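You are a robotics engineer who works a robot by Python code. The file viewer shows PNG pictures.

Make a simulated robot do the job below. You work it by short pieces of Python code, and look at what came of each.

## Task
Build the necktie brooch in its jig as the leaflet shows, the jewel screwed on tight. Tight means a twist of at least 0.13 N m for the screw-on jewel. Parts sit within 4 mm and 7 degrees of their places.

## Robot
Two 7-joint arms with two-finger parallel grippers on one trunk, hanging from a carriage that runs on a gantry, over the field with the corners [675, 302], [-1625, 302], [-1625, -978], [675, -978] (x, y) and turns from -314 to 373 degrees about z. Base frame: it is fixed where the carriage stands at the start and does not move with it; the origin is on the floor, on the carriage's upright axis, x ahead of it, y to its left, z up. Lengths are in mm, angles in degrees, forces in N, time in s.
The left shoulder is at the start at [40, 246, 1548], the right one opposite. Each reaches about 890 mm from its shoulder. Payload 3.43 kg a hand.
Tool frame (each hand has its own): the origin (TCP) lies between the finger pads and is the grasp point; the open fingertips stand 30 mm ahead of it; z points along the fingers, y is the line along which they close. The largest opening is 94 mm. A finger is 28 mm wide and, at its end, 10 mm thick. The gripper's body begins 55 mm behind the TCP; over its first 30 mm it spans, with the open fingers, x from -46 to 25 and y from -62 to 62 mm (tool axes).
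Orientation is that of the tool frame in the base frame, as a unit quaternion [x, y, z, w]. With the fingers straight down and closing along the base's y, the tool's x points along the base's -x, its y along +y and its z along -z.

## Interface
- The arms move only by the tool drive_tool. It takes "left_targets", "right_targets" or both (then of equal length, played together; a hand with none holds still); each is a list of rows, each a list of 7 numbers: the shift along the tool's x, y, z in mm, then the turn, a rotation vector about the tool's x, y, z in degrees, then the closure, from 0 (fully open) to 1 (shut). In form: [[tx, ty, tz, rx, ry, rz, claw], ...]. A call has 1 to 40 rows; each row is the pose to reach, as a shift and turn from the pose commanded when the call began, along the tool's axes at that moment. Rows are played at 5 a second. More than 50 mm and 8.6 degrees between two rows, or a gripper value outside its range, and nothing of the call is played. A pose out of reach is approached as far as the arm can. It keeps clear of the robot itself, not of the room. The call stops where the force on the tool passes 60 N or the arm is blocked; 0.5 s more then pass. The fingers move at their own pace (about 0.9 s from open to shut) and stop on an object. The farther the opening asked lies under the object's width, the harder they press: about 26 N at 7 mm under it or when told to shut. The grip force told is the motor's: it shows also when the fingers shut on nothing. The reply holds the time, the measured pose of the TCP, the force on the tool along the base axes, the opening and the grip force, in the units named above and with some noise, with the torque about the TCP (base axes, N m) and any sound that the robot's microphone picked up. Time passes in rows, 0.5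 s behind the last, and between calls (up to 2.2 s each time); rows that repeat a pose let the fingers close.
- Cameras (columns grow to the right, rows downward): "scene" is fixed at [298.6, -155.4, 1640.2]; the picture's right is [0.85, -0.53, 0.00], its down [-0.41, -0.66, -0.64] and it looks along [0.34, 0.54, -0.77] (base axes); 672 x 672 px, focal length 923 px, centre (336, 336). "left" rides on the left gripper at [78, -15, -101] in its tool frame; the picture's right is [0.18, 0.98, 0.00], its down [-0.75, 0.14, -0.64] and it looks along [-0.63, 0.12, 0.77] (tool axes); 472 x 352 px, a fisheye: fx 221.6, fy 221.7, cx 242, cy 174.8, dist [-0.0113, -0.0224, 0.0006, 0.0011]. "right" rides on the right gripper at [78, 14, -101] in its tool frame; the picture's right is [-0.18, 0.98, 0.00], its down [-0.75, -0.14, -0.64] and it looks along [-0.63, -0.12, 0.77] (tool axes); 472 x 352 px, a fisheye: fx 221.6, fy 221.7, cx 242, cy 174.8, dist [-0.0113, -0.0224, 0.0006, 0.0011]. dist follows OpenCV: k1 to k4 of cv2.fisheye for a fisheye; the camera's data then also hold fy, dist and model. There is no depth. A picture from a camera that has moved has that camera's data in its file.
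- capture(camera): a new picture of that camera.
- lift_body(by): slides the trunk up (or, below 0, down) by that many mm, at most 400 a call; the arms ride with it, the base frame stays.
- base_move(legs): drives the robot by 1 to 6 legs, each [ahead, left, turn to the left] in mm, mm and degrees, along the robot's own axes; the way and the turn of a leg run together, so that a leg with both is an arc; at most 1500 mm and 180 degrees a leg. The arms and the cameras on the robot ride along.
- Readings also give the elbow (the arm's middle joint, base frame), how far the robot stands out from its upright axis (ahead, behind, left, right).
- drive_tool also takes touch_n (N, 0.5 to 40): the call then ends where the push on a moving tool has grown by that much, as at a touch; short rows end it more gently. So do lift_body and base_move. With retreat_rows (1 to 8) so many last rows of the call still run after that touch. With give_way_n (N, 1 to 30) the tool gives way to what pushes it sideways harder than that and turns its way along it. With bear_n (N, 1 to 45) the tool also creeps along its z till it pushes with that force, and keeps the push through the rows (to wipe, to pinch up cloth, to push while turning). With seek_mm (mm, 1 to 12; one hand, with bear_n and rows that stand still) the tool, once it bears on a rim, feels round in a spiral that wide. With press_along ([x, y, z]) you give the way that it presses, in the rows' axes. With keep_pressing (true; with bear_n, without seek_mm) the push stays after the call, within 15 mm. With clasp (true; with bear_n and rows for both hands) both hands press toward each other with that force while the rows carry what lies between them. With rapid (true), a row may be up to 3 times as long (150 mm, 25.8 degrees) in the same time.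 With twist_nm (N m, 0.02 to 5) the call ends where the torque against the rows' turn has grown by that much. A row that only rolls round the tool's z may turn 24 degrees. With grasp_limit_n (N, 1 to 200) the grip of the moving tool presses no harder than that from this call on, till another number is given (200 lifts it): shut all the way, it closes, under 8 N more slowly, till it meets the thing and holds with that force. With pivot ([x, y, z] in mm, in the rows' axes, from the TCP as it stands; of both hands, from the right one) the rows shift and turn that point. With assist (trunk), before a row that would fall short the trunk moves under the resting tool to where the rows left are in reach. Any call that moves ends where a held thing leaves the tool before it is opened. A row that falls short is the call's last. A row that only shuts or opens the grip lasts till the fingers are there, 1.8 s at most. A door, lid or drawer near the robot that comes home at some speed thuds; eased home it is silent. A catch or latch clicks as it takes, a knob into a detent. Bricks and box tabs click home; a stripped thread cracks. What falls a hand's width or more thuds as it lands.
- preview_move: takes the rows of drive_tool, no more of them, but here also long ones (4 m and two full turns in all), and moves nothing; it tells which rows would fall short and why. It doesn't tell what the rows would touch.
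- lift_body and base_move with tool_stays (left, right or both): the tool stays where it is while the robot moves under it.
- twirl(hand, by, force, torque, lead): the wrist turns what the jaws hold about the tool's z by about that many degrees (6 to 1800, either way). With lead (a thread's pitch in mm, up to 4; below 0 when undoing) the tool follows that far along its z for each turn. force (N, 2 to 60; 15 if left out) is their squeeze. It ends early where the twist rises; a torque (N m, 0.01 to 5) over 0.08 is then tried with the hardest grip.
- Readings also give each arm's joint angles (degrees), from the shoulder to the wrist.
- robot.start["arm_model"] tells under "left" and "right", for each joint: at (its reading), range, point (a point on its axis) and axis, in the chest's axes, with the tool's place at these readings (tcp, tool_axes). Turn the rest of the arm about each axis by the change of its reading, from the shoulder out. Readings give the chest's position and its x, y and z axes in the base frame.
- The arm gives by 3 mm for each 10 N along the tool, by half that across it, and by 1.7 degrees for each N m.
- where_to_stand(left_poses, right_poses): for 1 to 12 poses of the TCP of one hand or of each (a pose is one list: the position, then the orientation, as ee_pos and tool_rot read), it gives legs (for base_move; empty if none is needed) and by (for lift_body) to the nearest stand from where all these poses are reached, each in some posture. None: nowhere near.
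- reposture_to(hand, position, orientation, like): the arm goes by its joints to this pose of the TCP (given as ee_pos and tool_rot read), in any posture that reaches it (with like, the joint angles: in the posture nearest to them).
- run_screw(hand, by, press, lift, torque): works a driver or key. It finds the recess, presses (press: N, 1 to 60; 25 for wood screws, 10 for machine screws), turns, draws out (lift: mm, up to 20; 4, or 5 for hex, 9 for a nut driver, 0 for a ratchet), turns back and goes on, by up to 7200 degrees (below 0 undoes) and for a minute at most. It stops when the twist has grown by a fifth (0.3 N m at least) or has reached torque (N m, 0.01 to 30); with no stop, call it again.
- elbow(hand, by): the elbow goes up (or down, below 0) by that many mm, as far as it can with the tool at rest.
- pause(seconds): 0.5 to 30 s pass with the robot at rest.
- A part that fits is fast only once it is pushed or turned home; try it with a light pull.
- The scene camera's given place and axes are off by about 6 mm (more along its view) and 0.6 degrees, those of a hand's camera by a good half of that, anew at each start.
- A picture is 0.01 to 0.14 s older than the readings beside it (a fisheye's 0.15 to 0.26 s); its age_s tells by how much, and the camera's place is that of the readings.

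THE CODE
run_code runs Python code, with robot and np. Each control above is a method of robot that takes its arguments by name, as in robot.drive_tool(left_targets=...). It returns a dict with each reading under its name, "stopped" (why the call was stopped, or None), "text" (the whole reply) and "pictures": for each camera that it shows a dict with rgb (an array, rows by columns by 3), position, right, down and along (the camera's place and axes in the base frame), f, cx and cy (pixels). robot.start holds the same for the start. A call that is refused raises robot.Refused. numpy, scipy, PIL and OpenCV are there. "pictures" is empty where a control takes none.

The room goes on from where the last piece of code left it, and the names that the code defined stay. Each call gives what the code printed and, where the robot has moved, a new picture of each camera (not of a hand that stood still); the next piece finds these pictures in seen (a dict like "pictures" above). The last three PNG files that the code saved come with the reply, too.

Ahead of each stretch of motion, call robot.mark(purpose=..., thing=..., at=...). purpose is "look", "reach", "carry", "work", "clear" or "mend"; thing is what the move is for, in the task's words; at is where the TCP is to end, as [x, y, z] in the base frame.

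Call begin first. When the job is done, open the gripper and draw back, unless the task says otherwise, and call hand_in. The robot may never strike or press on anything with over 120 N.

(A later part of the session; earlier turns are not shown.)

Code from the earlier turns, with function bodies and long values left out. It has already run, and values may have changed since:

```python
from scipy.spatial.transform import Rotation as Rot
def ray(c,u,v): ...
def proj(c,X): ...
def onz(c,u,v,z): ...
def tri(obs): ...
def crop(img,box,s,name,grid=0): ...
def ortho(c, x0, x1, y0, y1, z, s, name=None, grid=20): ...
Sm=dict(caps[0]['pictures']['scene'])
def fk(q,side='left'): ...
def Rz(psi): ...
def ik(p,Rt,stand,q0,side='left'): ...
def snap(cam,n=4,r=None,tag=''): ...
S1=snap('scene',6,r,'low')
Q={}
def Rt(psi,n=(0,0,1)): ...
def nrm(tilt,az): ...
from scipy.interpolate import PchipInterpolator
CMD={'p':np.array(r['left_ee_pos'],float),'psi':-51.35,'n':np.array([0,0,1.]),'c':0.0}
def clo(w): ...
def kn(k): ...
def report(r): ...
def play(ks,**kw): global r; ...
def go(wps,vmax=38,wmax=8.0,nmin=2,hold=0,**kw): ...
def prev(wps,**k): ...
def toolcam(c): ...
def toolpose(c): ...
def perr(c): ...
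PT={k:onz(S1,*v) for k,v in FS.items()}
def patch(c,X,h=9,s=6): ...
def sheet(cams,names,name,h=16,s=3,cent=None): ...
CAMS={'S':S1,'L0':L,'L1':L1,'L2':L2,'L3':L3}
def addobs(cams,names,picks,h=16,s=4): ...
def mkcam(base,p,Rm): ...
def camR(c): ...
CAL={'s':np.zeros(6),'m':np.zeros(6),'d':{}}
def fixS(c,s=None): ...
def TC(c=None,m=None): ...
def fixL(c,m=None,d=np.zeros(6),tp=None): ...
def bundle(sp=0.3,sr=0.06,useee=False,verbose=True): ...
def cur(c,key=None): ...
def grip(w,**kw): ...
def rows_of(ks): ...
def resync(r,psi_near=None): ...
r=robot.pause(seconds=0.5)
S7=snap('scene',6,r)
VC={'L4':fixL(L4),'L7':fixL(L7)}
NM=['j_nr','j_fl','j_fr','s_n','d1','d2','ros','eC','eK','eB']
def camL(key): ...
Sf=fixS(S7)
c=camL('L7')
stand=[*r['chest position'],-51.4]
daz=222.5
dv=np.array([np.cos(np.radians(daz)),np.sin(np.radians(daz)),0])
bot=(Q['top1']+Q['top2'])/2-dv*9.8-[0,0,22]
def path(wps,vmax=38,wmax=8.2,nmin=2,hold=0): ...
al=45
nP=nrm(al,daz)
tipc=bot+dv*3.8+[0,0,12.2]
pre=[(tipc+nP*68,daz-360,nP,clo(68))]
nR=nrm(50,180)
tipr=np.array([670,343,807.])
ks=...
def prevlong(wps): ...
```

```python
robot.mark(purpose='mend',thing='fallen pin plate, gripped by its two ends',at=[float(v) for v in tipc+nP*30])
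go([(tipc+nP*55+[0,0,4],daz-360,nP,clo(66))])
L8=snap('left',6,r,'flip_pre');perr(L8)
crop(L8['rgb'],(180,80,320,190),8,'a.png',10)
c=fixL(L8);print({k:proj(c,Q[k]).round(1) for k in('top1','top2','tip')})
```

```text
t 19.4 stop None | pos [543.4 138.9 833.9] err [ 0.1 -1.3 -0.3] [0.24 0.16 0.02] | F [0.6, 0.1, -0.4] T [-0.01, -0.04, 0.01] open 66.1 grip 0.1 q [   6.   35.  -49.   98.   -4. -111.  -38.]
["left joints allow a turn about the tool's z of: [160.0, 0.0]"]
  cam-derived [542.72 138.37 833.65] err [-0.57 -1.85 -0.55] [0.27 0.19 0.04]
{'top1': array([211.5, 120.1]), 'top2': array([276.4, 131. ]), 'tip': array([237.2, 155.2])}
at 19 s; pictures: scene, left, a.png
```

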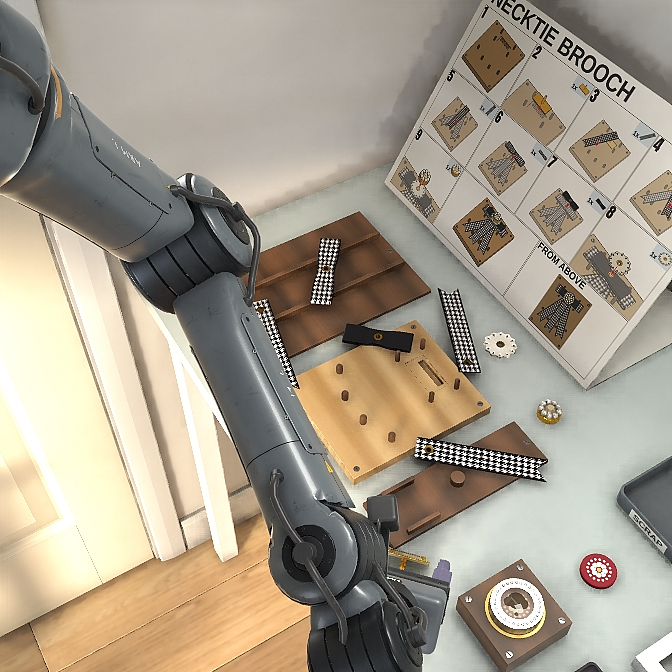

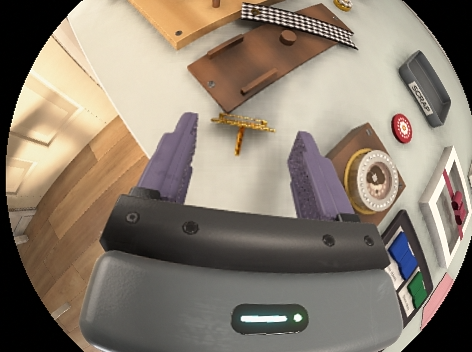

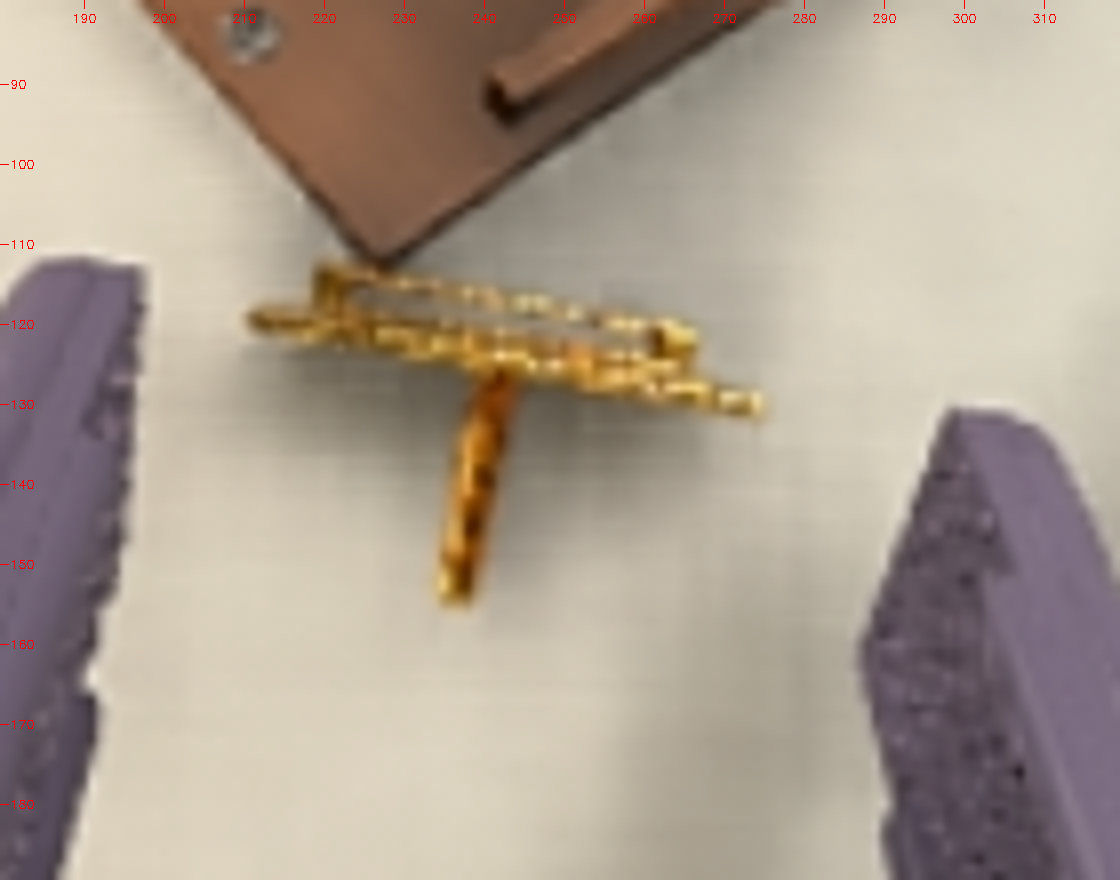

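```python
go([(tipc+nP*30+[0.4,2.4,0.6],None,None,clo(62))],vmax=8,touch_n=4)
if not r['stopped']:
    L9=snap('left',3,r,'flip_at');perr(L9)
    grip(0,grasp_limit_n=12)
    L10=snap('left',6,r,'flip_grip');perr(L10)
    crop(L9['rgb'],(180,90,320,200),7,'a.png',10)
    crop(L10['rgb'],(180,90,320,200),7,'b.png',10)
```

```text
t 21.3 stop None | pos [558.8 156.4 813.6] err [2.1 1.8 0.5] [0.29 0.19 0.16] | F [0.2, 0.8, -0.2] T [0.0, 0.0, 0.03] open 63.0 grip 0.2 q [   5.   36.  -49.   95.   -4. -106.  -38.]
["left joints allow a turn about the tool's z of: [170.0, 0.0]"]
  cam-derived [556.22 155.27 813.07] err [-0.5   0.72 -0.06] [0.27 0.14 0.09]
t 22.9 stop None | pos [558.2 157.7 814.8] err [1.5 3.1 1.7] [0.29 0.19 0.16] | F [-0.1, 0.2, 0.0] T [0.01, -0.01, -0.01] open 49.4 grip 10.0 q [   5.   36.  -49.   95.   -4. -106.  -38.]
["left joints allow a turn about the tool's z of: [170.0, 0.0]"]
  cam-derived [557.11 156.01 814.02] err [0.39 1.46 0.89] [0.24 0.01 0.1 ]
at 23 s; pictures: scene, left, a.png, b.png
```

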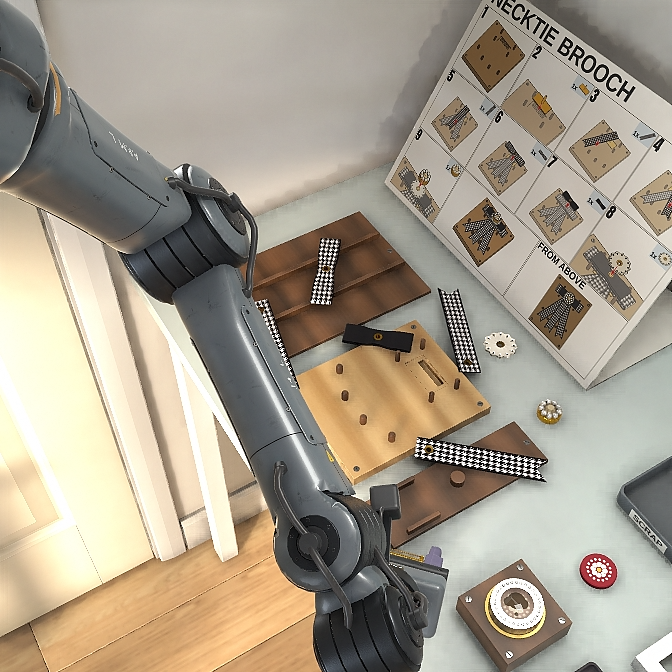

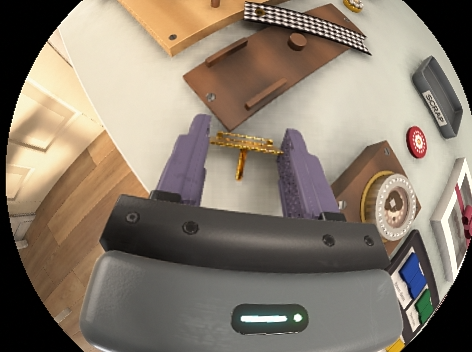

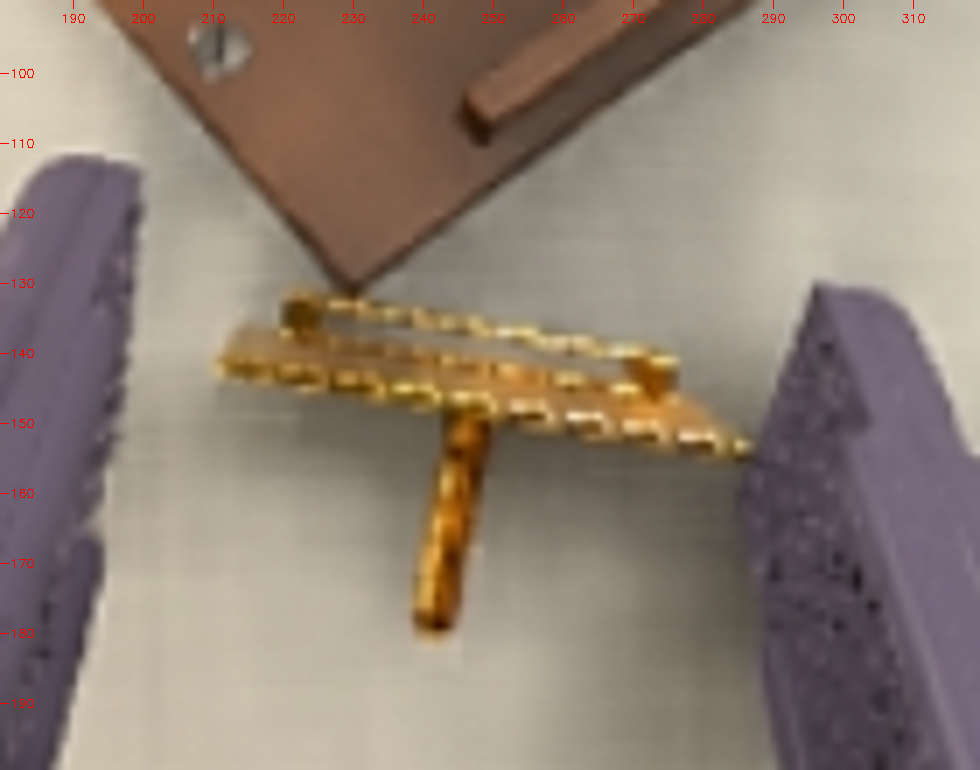

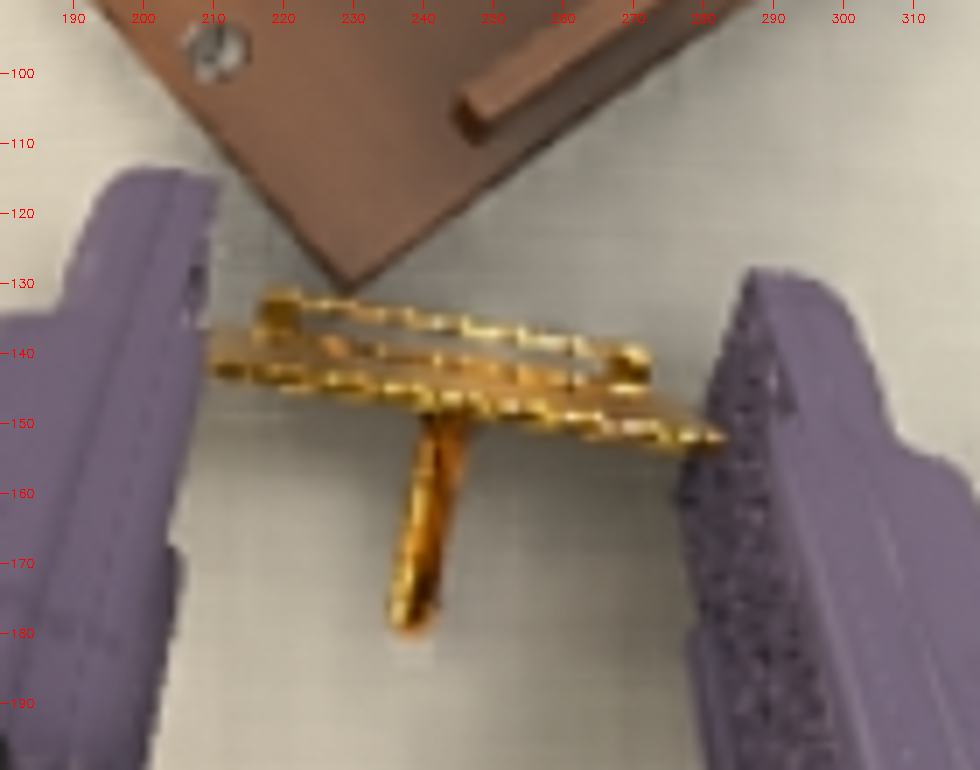

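```python
tipr=np.array([676,343,804.8])
wps=[(CMD['p']+[0,0,30],None,None,None),([620,260,864],-112,nrm(42,181),None),(tipr+nR*30+[0,0,26],-12,nrm(48,180),None),(tipr+nR*30+[0,0,9],0,nR,None)]
x=prev(wps,wmax=7.5)
if 'every row' in x['text']:
    robot.mark(purpose='mend',thing='pin plate, turned post-up and laid on the jig',at=[float(v) for v in tipr+nR*30])
    go(wps,wmax=7.5)
    L11=snap('left',6,r,'flip_over');perr(L11)
    crop(L11['rgb'],(150,70,350,200),6,'a.png',10)
```

```text
24 every row is in reach
t 28.0 stop None | pos [653.7 345.1 833.7] err [0.7 2.1 0.6] [ 0.26  0.1  -0.01] | F [-0.4, -0.3, -0.1] T [-0.01, -0.01, 0.01] open 49.4 grip 9.8 q [-12.  70. -68. 104.  56. -57.  89.]
["left joints allow a turn about the tool's z of: [290.0, -150.0]"]
  cam-derived [652.28 343.55 833.72] err [-0.74  0.55  0.64] [0.12 0.12 0.06]
at 28 s; pictures: scene, left, a.png
```

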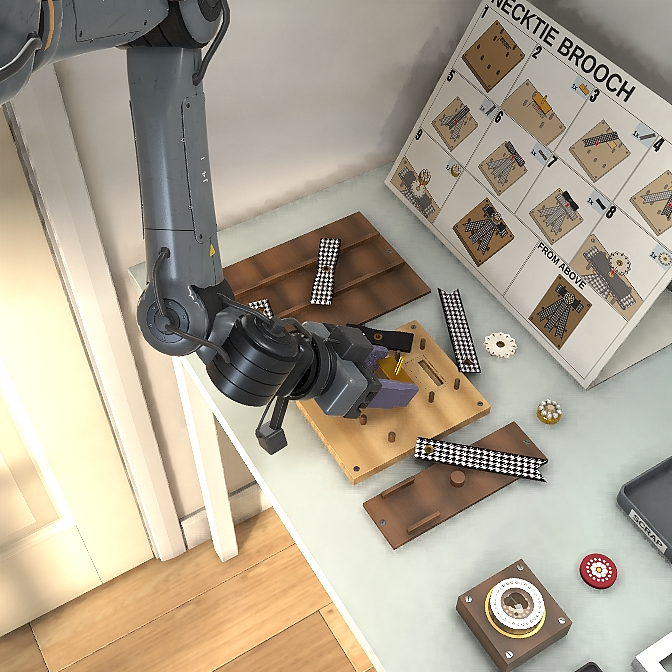

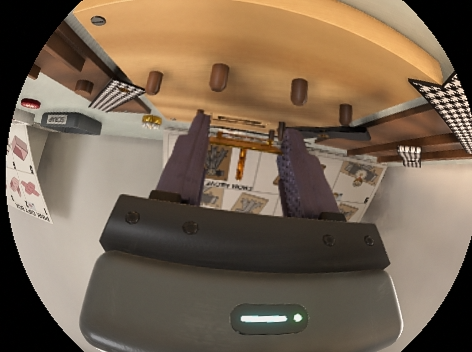

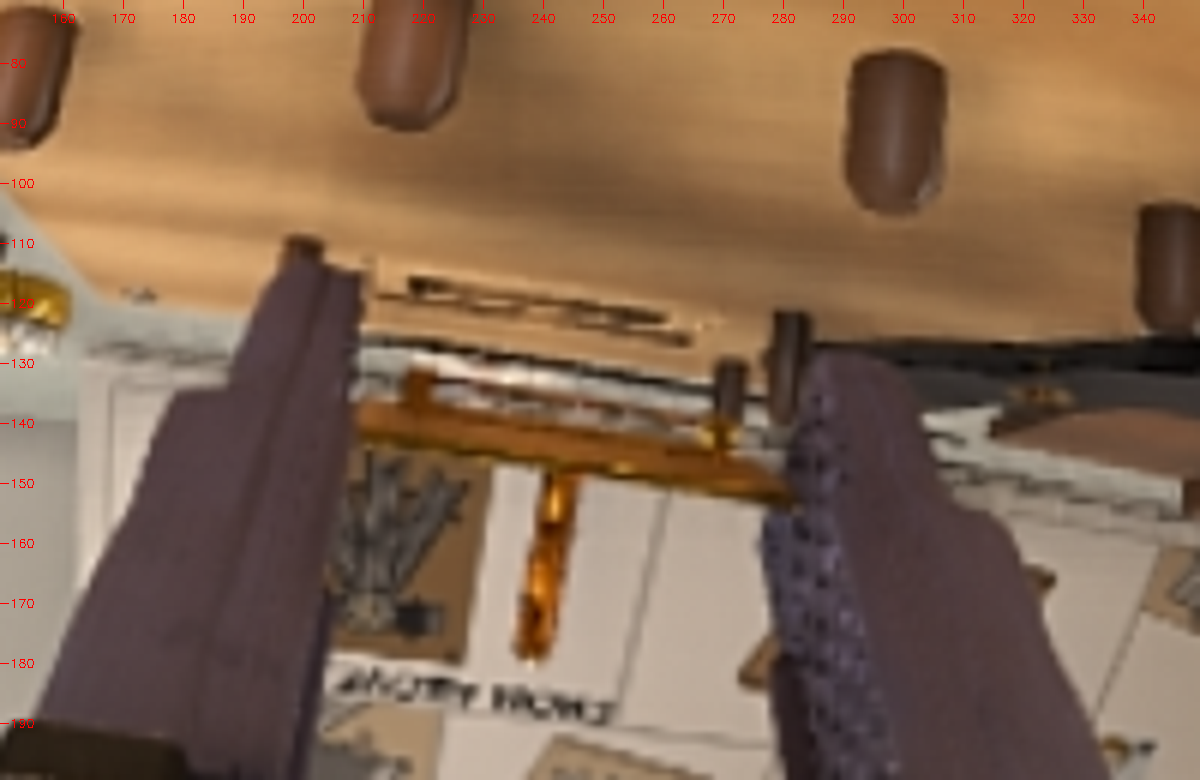

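```python
c=fixL(L11)
o,d1=ray(c,219.5,131);o,d2=ray(c,269,139.3);t=34.5/np.linalg.norm(d1-d2);print('lugs',o+t*d1,o+t*d2)
go([(tipr+nR*30+[0,0,-2],None,None,None)],vmax=2.5,touch_n=2.5)
if r['stopped']: resync(r)
L12=snap('left',3,r,'flip_down');perr(L12)
```

```text
lugs [676.70264548 325.30200685 811.39470616] [673.28737115 359.62144759 812.26756853]
t 30.0 stop stopped in row 7 (left hand): the force on the tool changed by as much as was asked; the commanded pose now lies on the row's line, as far along as the tool got | pos [655.1 344.1 824.1] err [2.1 1.1 2. ] [0.36 0.1  0.04] | F [-0.7, -0.1, -0.6] T [-0.01, -0.03, -0.01] open 49.4 grip 10.1 q [-11.  69. -70. 102.  55. -57.  90.]
["left joints allow a turn about the tool's z of: [290.0, -150.0]", "stopped in row 7 (left hand): the force on the tool changed by as much as was asked; the commanded pose now lies on the row's line, as far along as the tool got"]
STOPPED: CMD must be resynced
resync {'p': array([655.1, 344.1, 824.1]), 'psi': np.float64(-0.12634124872575722), 'n': array([-0.76494565, -0.00459459,  0.64407845]), 'c': np.float64(1.0)}
  cam-derived [654.5  343.69 823.46] err [-0.6  -0.41 -0.64] [-0.08  0.11 -0.1 ]
at 30 s; pictures: scene, left
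```

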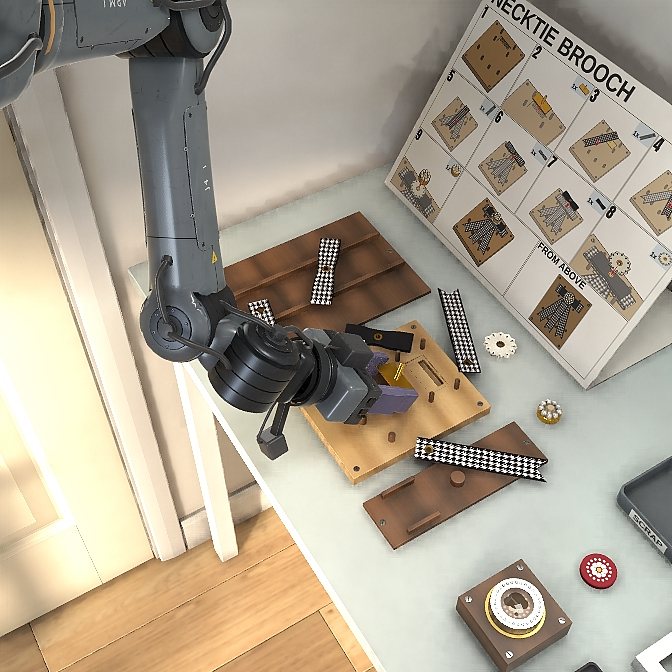

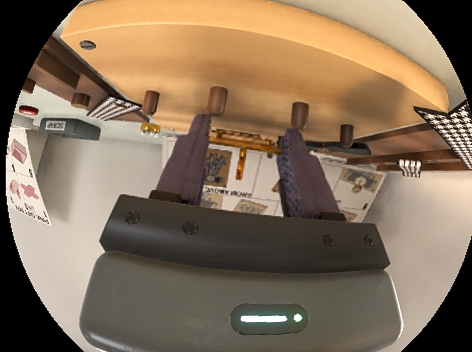

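```python
CMD.update(p=np.r_[(tipr+nR*30)[:2],823.2],psi=0.0,n=nR)
grip(62)
L13=snap('left',6,r,'laid');perr(L13);S13=snap('scene',6,r)
crop(seen['left']['rgb'] if False else robot.capture(camera='left')['pictures']['left']['rgb'],(150,70,350,200),6,'a.png',10)
crop(S13['rgb'],(360,335,460,425),10,'b.png',10)
```

```text
t 30.8 stop None | pos [655.  344.1 824.1] err [2.  1.1 0.9] [0.36 0.2  0.04] | F [0.1, 0.6, 0.6] T [-0.01, -0.02, -0.05] open 62.5 grip 0.1 q [-11.  69. -70. 102.  55. -57.  90.]
["left joints allow a turn about the tool's z of: [290.0, -150.0]"]
  cam-derived [654.41 343.64 823.42] err [1.39 0.64 0.22] [ 0.26  0.23 -0.08]
at 31 s; pictures: scene, left, a.png, b.png
```

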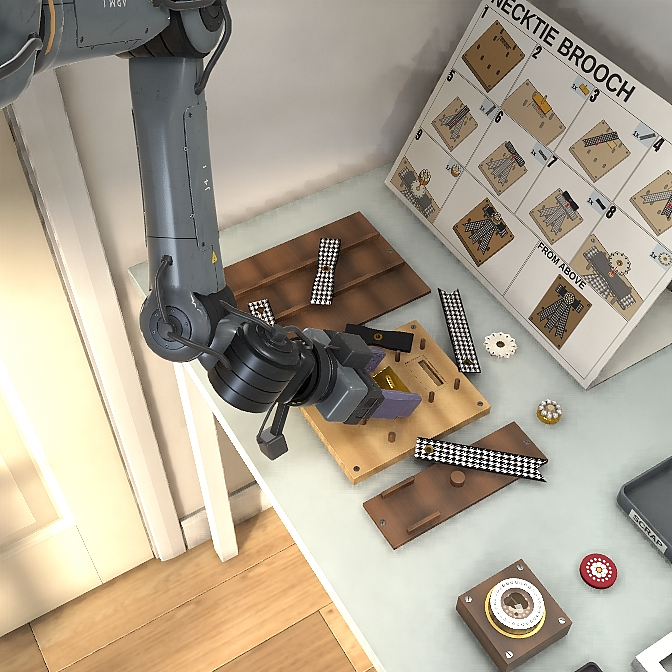

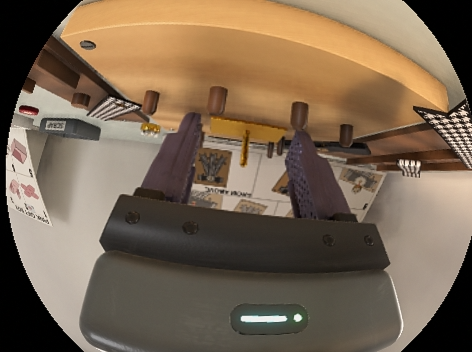

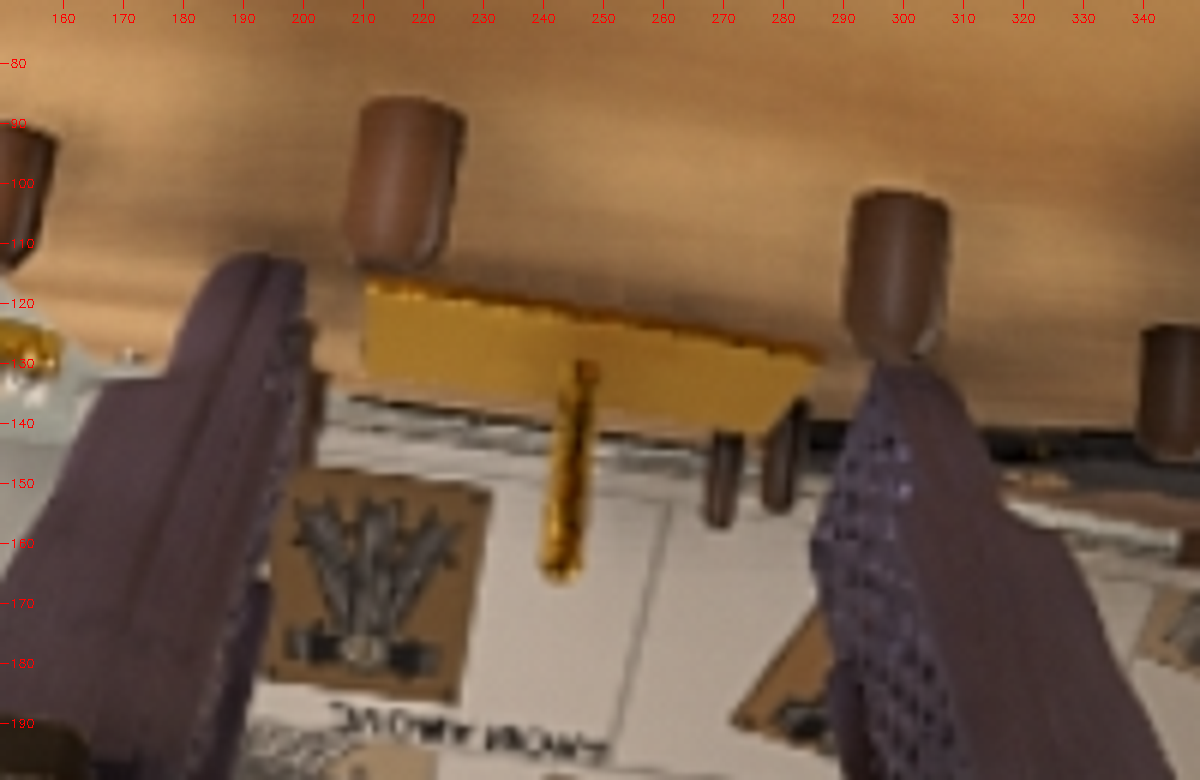

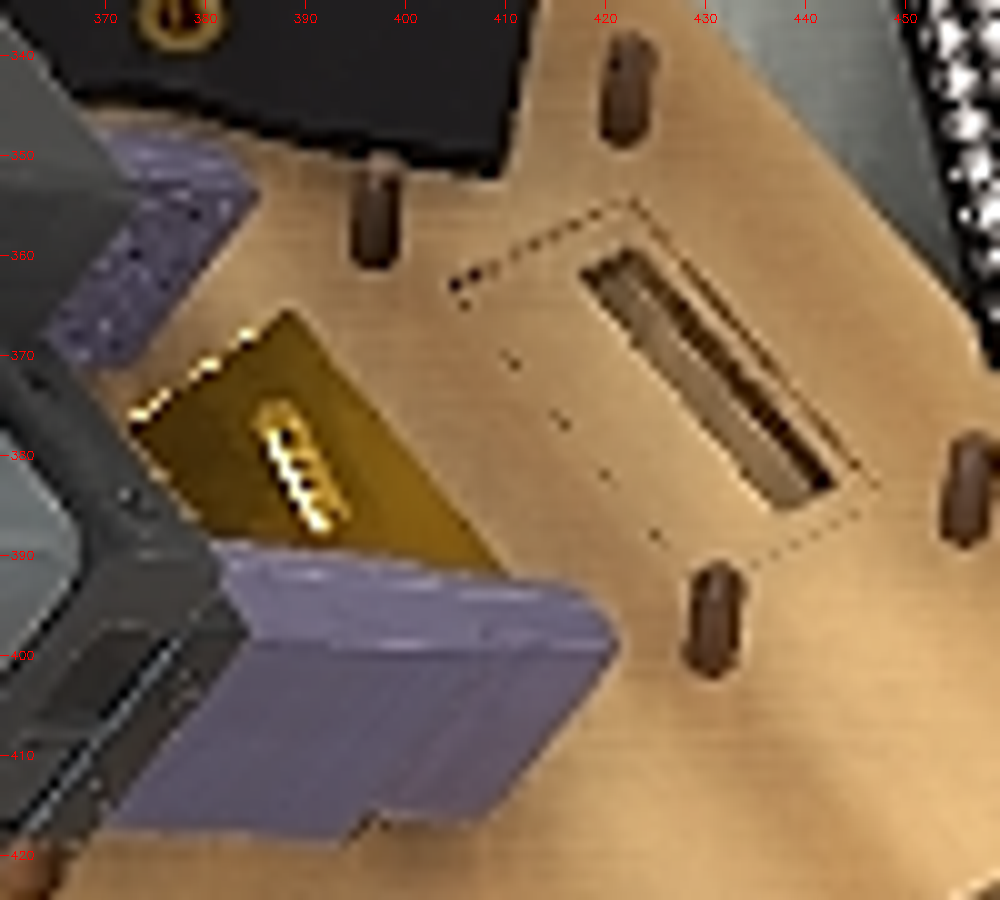

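```python
Sf=fixS(S13);c=fixL(L13)
for k,v in {'b':[(Sf,392,386.2),(c,246.2,129.5)],'t':[(Sf,386.8,375.3),(c,242.5,167)],'lo':[(Sf,372,377.5),(c,287,129)],'hi':[(Sf,388.5,365.3),(c,277,142)]}.items():
    X,e=tri(v);Q[k]=X;print(k,X.round(1),e)
d=Q['t']-Q['b'];print(np.linalg.norm(d),np.degrees(np.arctan2(d[0],d[2])));d=Q['hi']-Q['lo'];print(np.linalg.norm(d),np.degrees(np.arctan2(d[2],d[0])))
print(onz(Sf,388.5,365.3,Q['hi'][2]),onz(Sf,410.5,391.5,Q['hi'][2]))
print(proj(c,PT['j_nr']))
Sall=dict(Sf);Sall['rgb']=np.mean([S13['rgb'],S1['rgb'],Sm['rgb']],0).astype(np.uint8)
ortho(Sall,690,750,295,395,793.4,12,'a.png',10)
ortho(camL('L7'),690,750,295,395,793.4,12,'b.png',10)
```

```text
b [672.8 343.3 798.6] [0.46, 0.46]
t [664.7 343.4 824.2] [0.55, 0.55]
lo [661.4 367.6 795.9] [0.05, 0.05]
hi [684.6 368.5 801.5] [0.56, 0.56]
26.809821810654817 -17.4848307641522
23.90512914992722 13.367335049288277
[684.64752547 369.15683924 801.46590029] [685.3054524  325.14923063 801.46590029]
[85.19516162 43.2815153 ]
at 31 s; pictures: a.png, b.png
```

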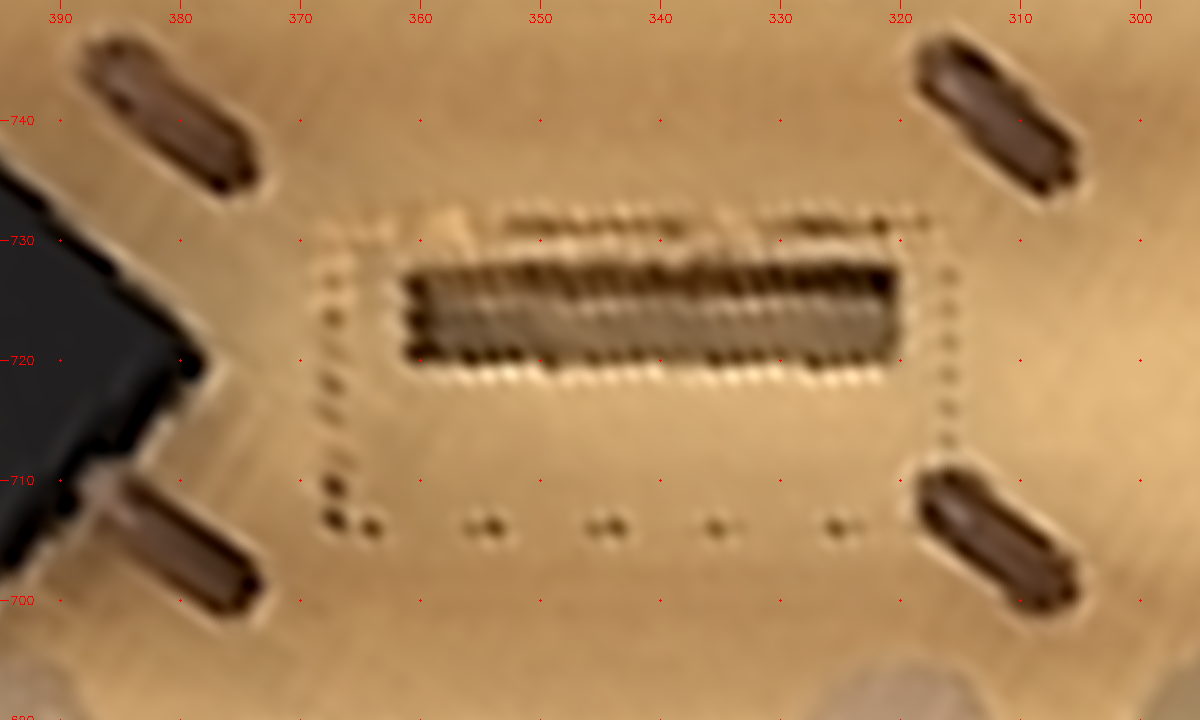

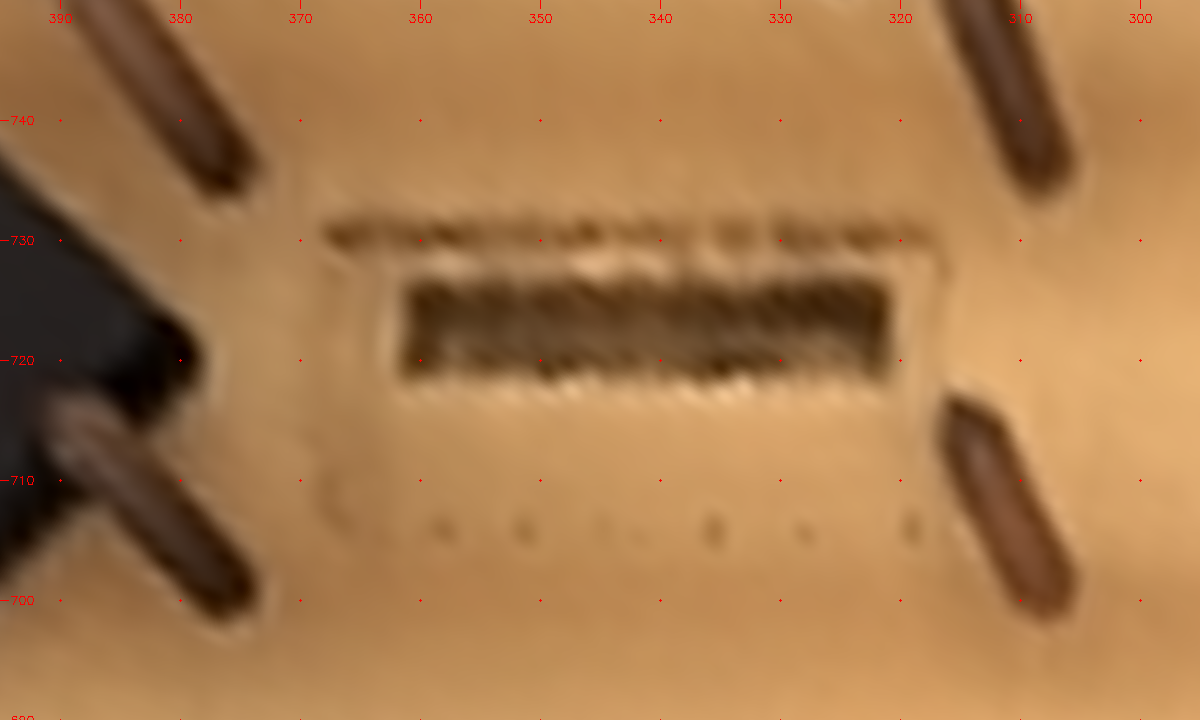

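```python
POCK=np.array([718.7,341.9,793.4])
nb=nrm(17.5,180.9);b=np.array([672.8,343.3,798.7])
OFF=np.array([0.4,0.6,0.2])
wps=[(b+nb*7+nrm(28,180)*30-OFF,0.5,nrm(28,180),clo(56)),(b+nb*33.2-OFF,0.9,nb,clo(16))]
x=prev(wps)
if 'every row' in x['text']:
    robot.mark(purpose='mend',thing='pin plate, gripped anew by its post',at=[float(v) for v in b+nb*33.2])
    go(wps,hold=2)
    L14=snap('left',6,r,'post_pre');perr(L14);S14=snap('scene',6,r)
    crop(L14['rgb'],(170,80,330,190),7,'a.png',10)
    c=fixL(L14);print({k:proj(c,Q[k]).round(1) for k in('b','t','lo','hi')})
```

```text
6 every row is in reach
t 32.9 stop None | pos [661.8 343.1 830.3] err [-0.6  0.6  0.1] [0.05 0.01 0.27] | F [-0.5, 0.3, 0.2] T [-0.02, -0.01, 0.04] open 34.2 grip 0.1 q [ -8.  85. -50. 106. -23. -33. 146.]
["left joints allow a turn about the tool's z of: [320.0, -20.0]"]
  cam-derived [661.83 342.85 830.84] err [-0.59  0.3   0.68] [0.   0.05 0.28]
{'b': array([245.4, 137. ]), 't': array([246.4, 159.6]), 'lo': array([283.3, 129.9]), 'hi': array([274.6, 156. ])}
at 33 s; pictures: scene, left, a.png
```

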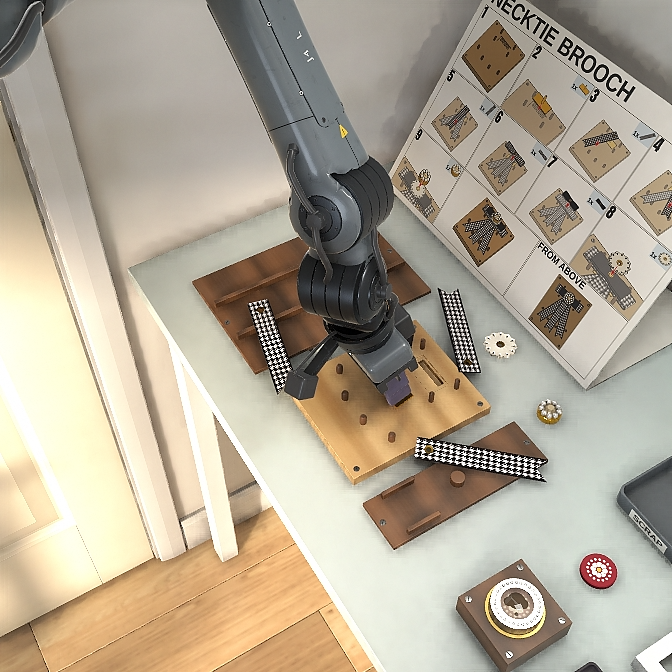

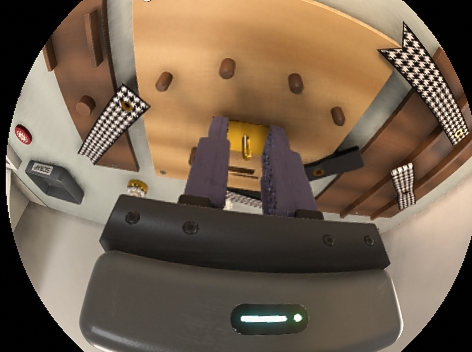

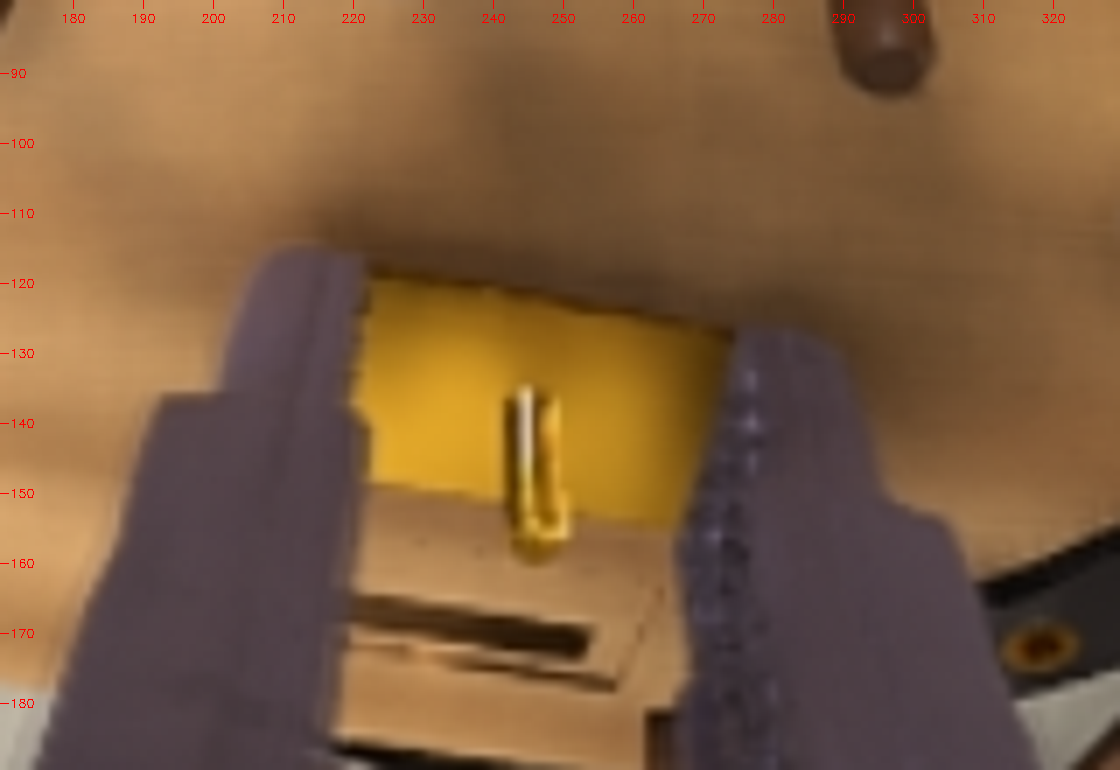

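```python
grip(0,grasp_limit_n=10)
L15=snap('left',6,r,'post_grip');perr(L15)
crop(L15['rgb'],(190,100,310,180),9,'a.png',10)
def toolortho(c,z,name,box=(-40,40,-45,45),s=12,grid=10):
    # picture: up = tool +x, left = tool +y (mirror view)
    return ortho(TC(c),*box,z,s,name,grid)
toolortho(L15,33.5,'b.png',(-30,30,-45,45))
```

```text
t 34.5 stop None | pos [661.8 343.1 830.4] err [-0.6  0.6  0.2] [-0.06  0.01  0.25] | F [0.0, 0.8, -0.1] T [-0.01, -0.02, 0.02] open 3.2 grip 26.0 q [ -8.  85. -50. 106. -23. -33. 146.]
["left joints allow a turn about the tool's z of: [320.0, -20.0]"]
  cam-derived [661.86 342.82 830.91] err [-0.56  0.28  0.75] [-0.02  0.06  0.28]
at 35 s; pictures: scene, left, a.png, b.png
```

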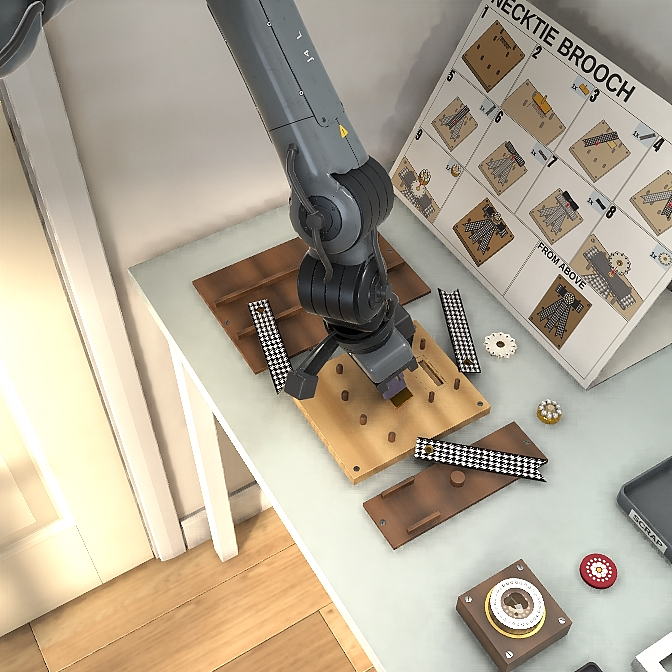

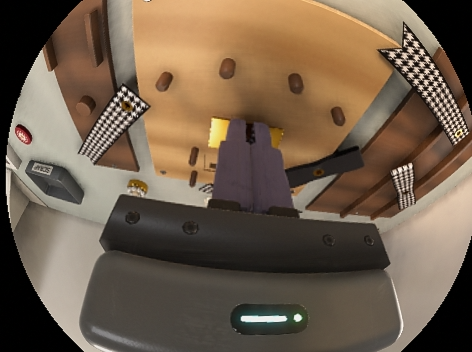

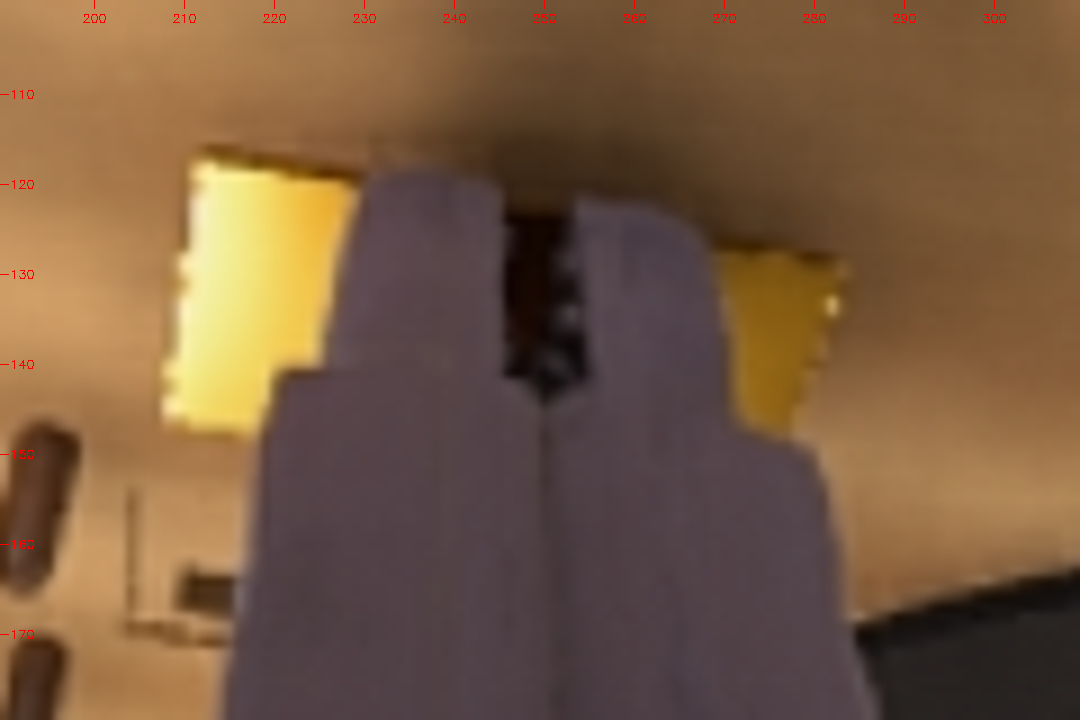

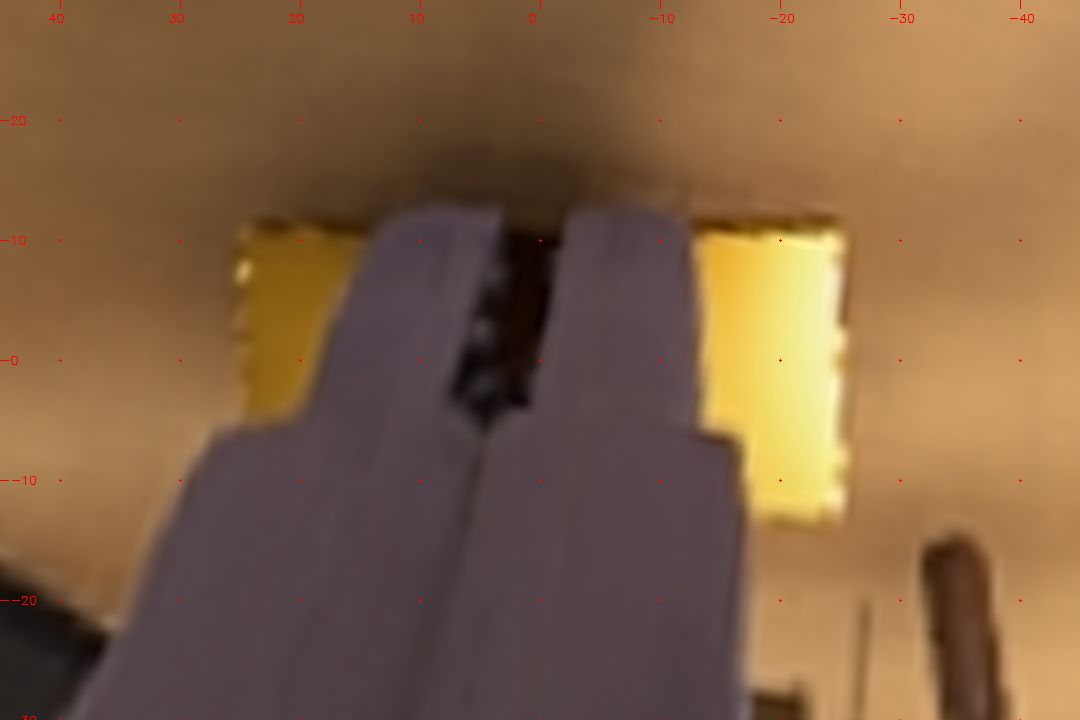

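```python
OFF=np.array([-0.5,0.4,0.4])
wps=[(b+[4,0,4]+nrm(9,180)*33.5-OFF,0.5,nrm(9,180),None),(np.array([717.6,342.0,837])-OFF,0,(0,0,1),None)]
x=prev(wps,vmax=16,wmax=5)
if 'every row' in x['text']:
    robot.mark(purpose='carry',thing='pin plate into the pocket of the jig',at=[717.6,342,827])
    go(wps,vmax=16,wmax=5)
    L16=snap('left',6,r,'pocket_over');perr(L16);S16=snap('scene',6,r)
    toolortho(L16,33.5,'a.png',(-30,30,-45,45))
    ortho(fixL(L16),690,750,295,395,793.4,12,'b.png',10)
    crop(S16['rgb'],(385,335,475,415),10,'c.png',10)
```

```text
7 every row is in reach
t 36.3 stop None | pos [716.7 340.8 837.2] err [-1.4 -0.8  0.6] [ 0.34 -0.11  0.23] | F [0.9, -0.1, -0.7] T [0.02, -0.02, -0.01] open 3.6 grip 11.3 q [  3.  80. -43.  87. -49.  -9. 140.]
["left joints allow a turn about the tool's z of: [310.0, -30.0]"]
  cam-derived [717.13 340.78 836.45] err [-0.97 -0.82 -0.15] [ 0.31 -0.05  0.25]
at 36 s; pictures: scene, left, a.png, b.png, c.png
```

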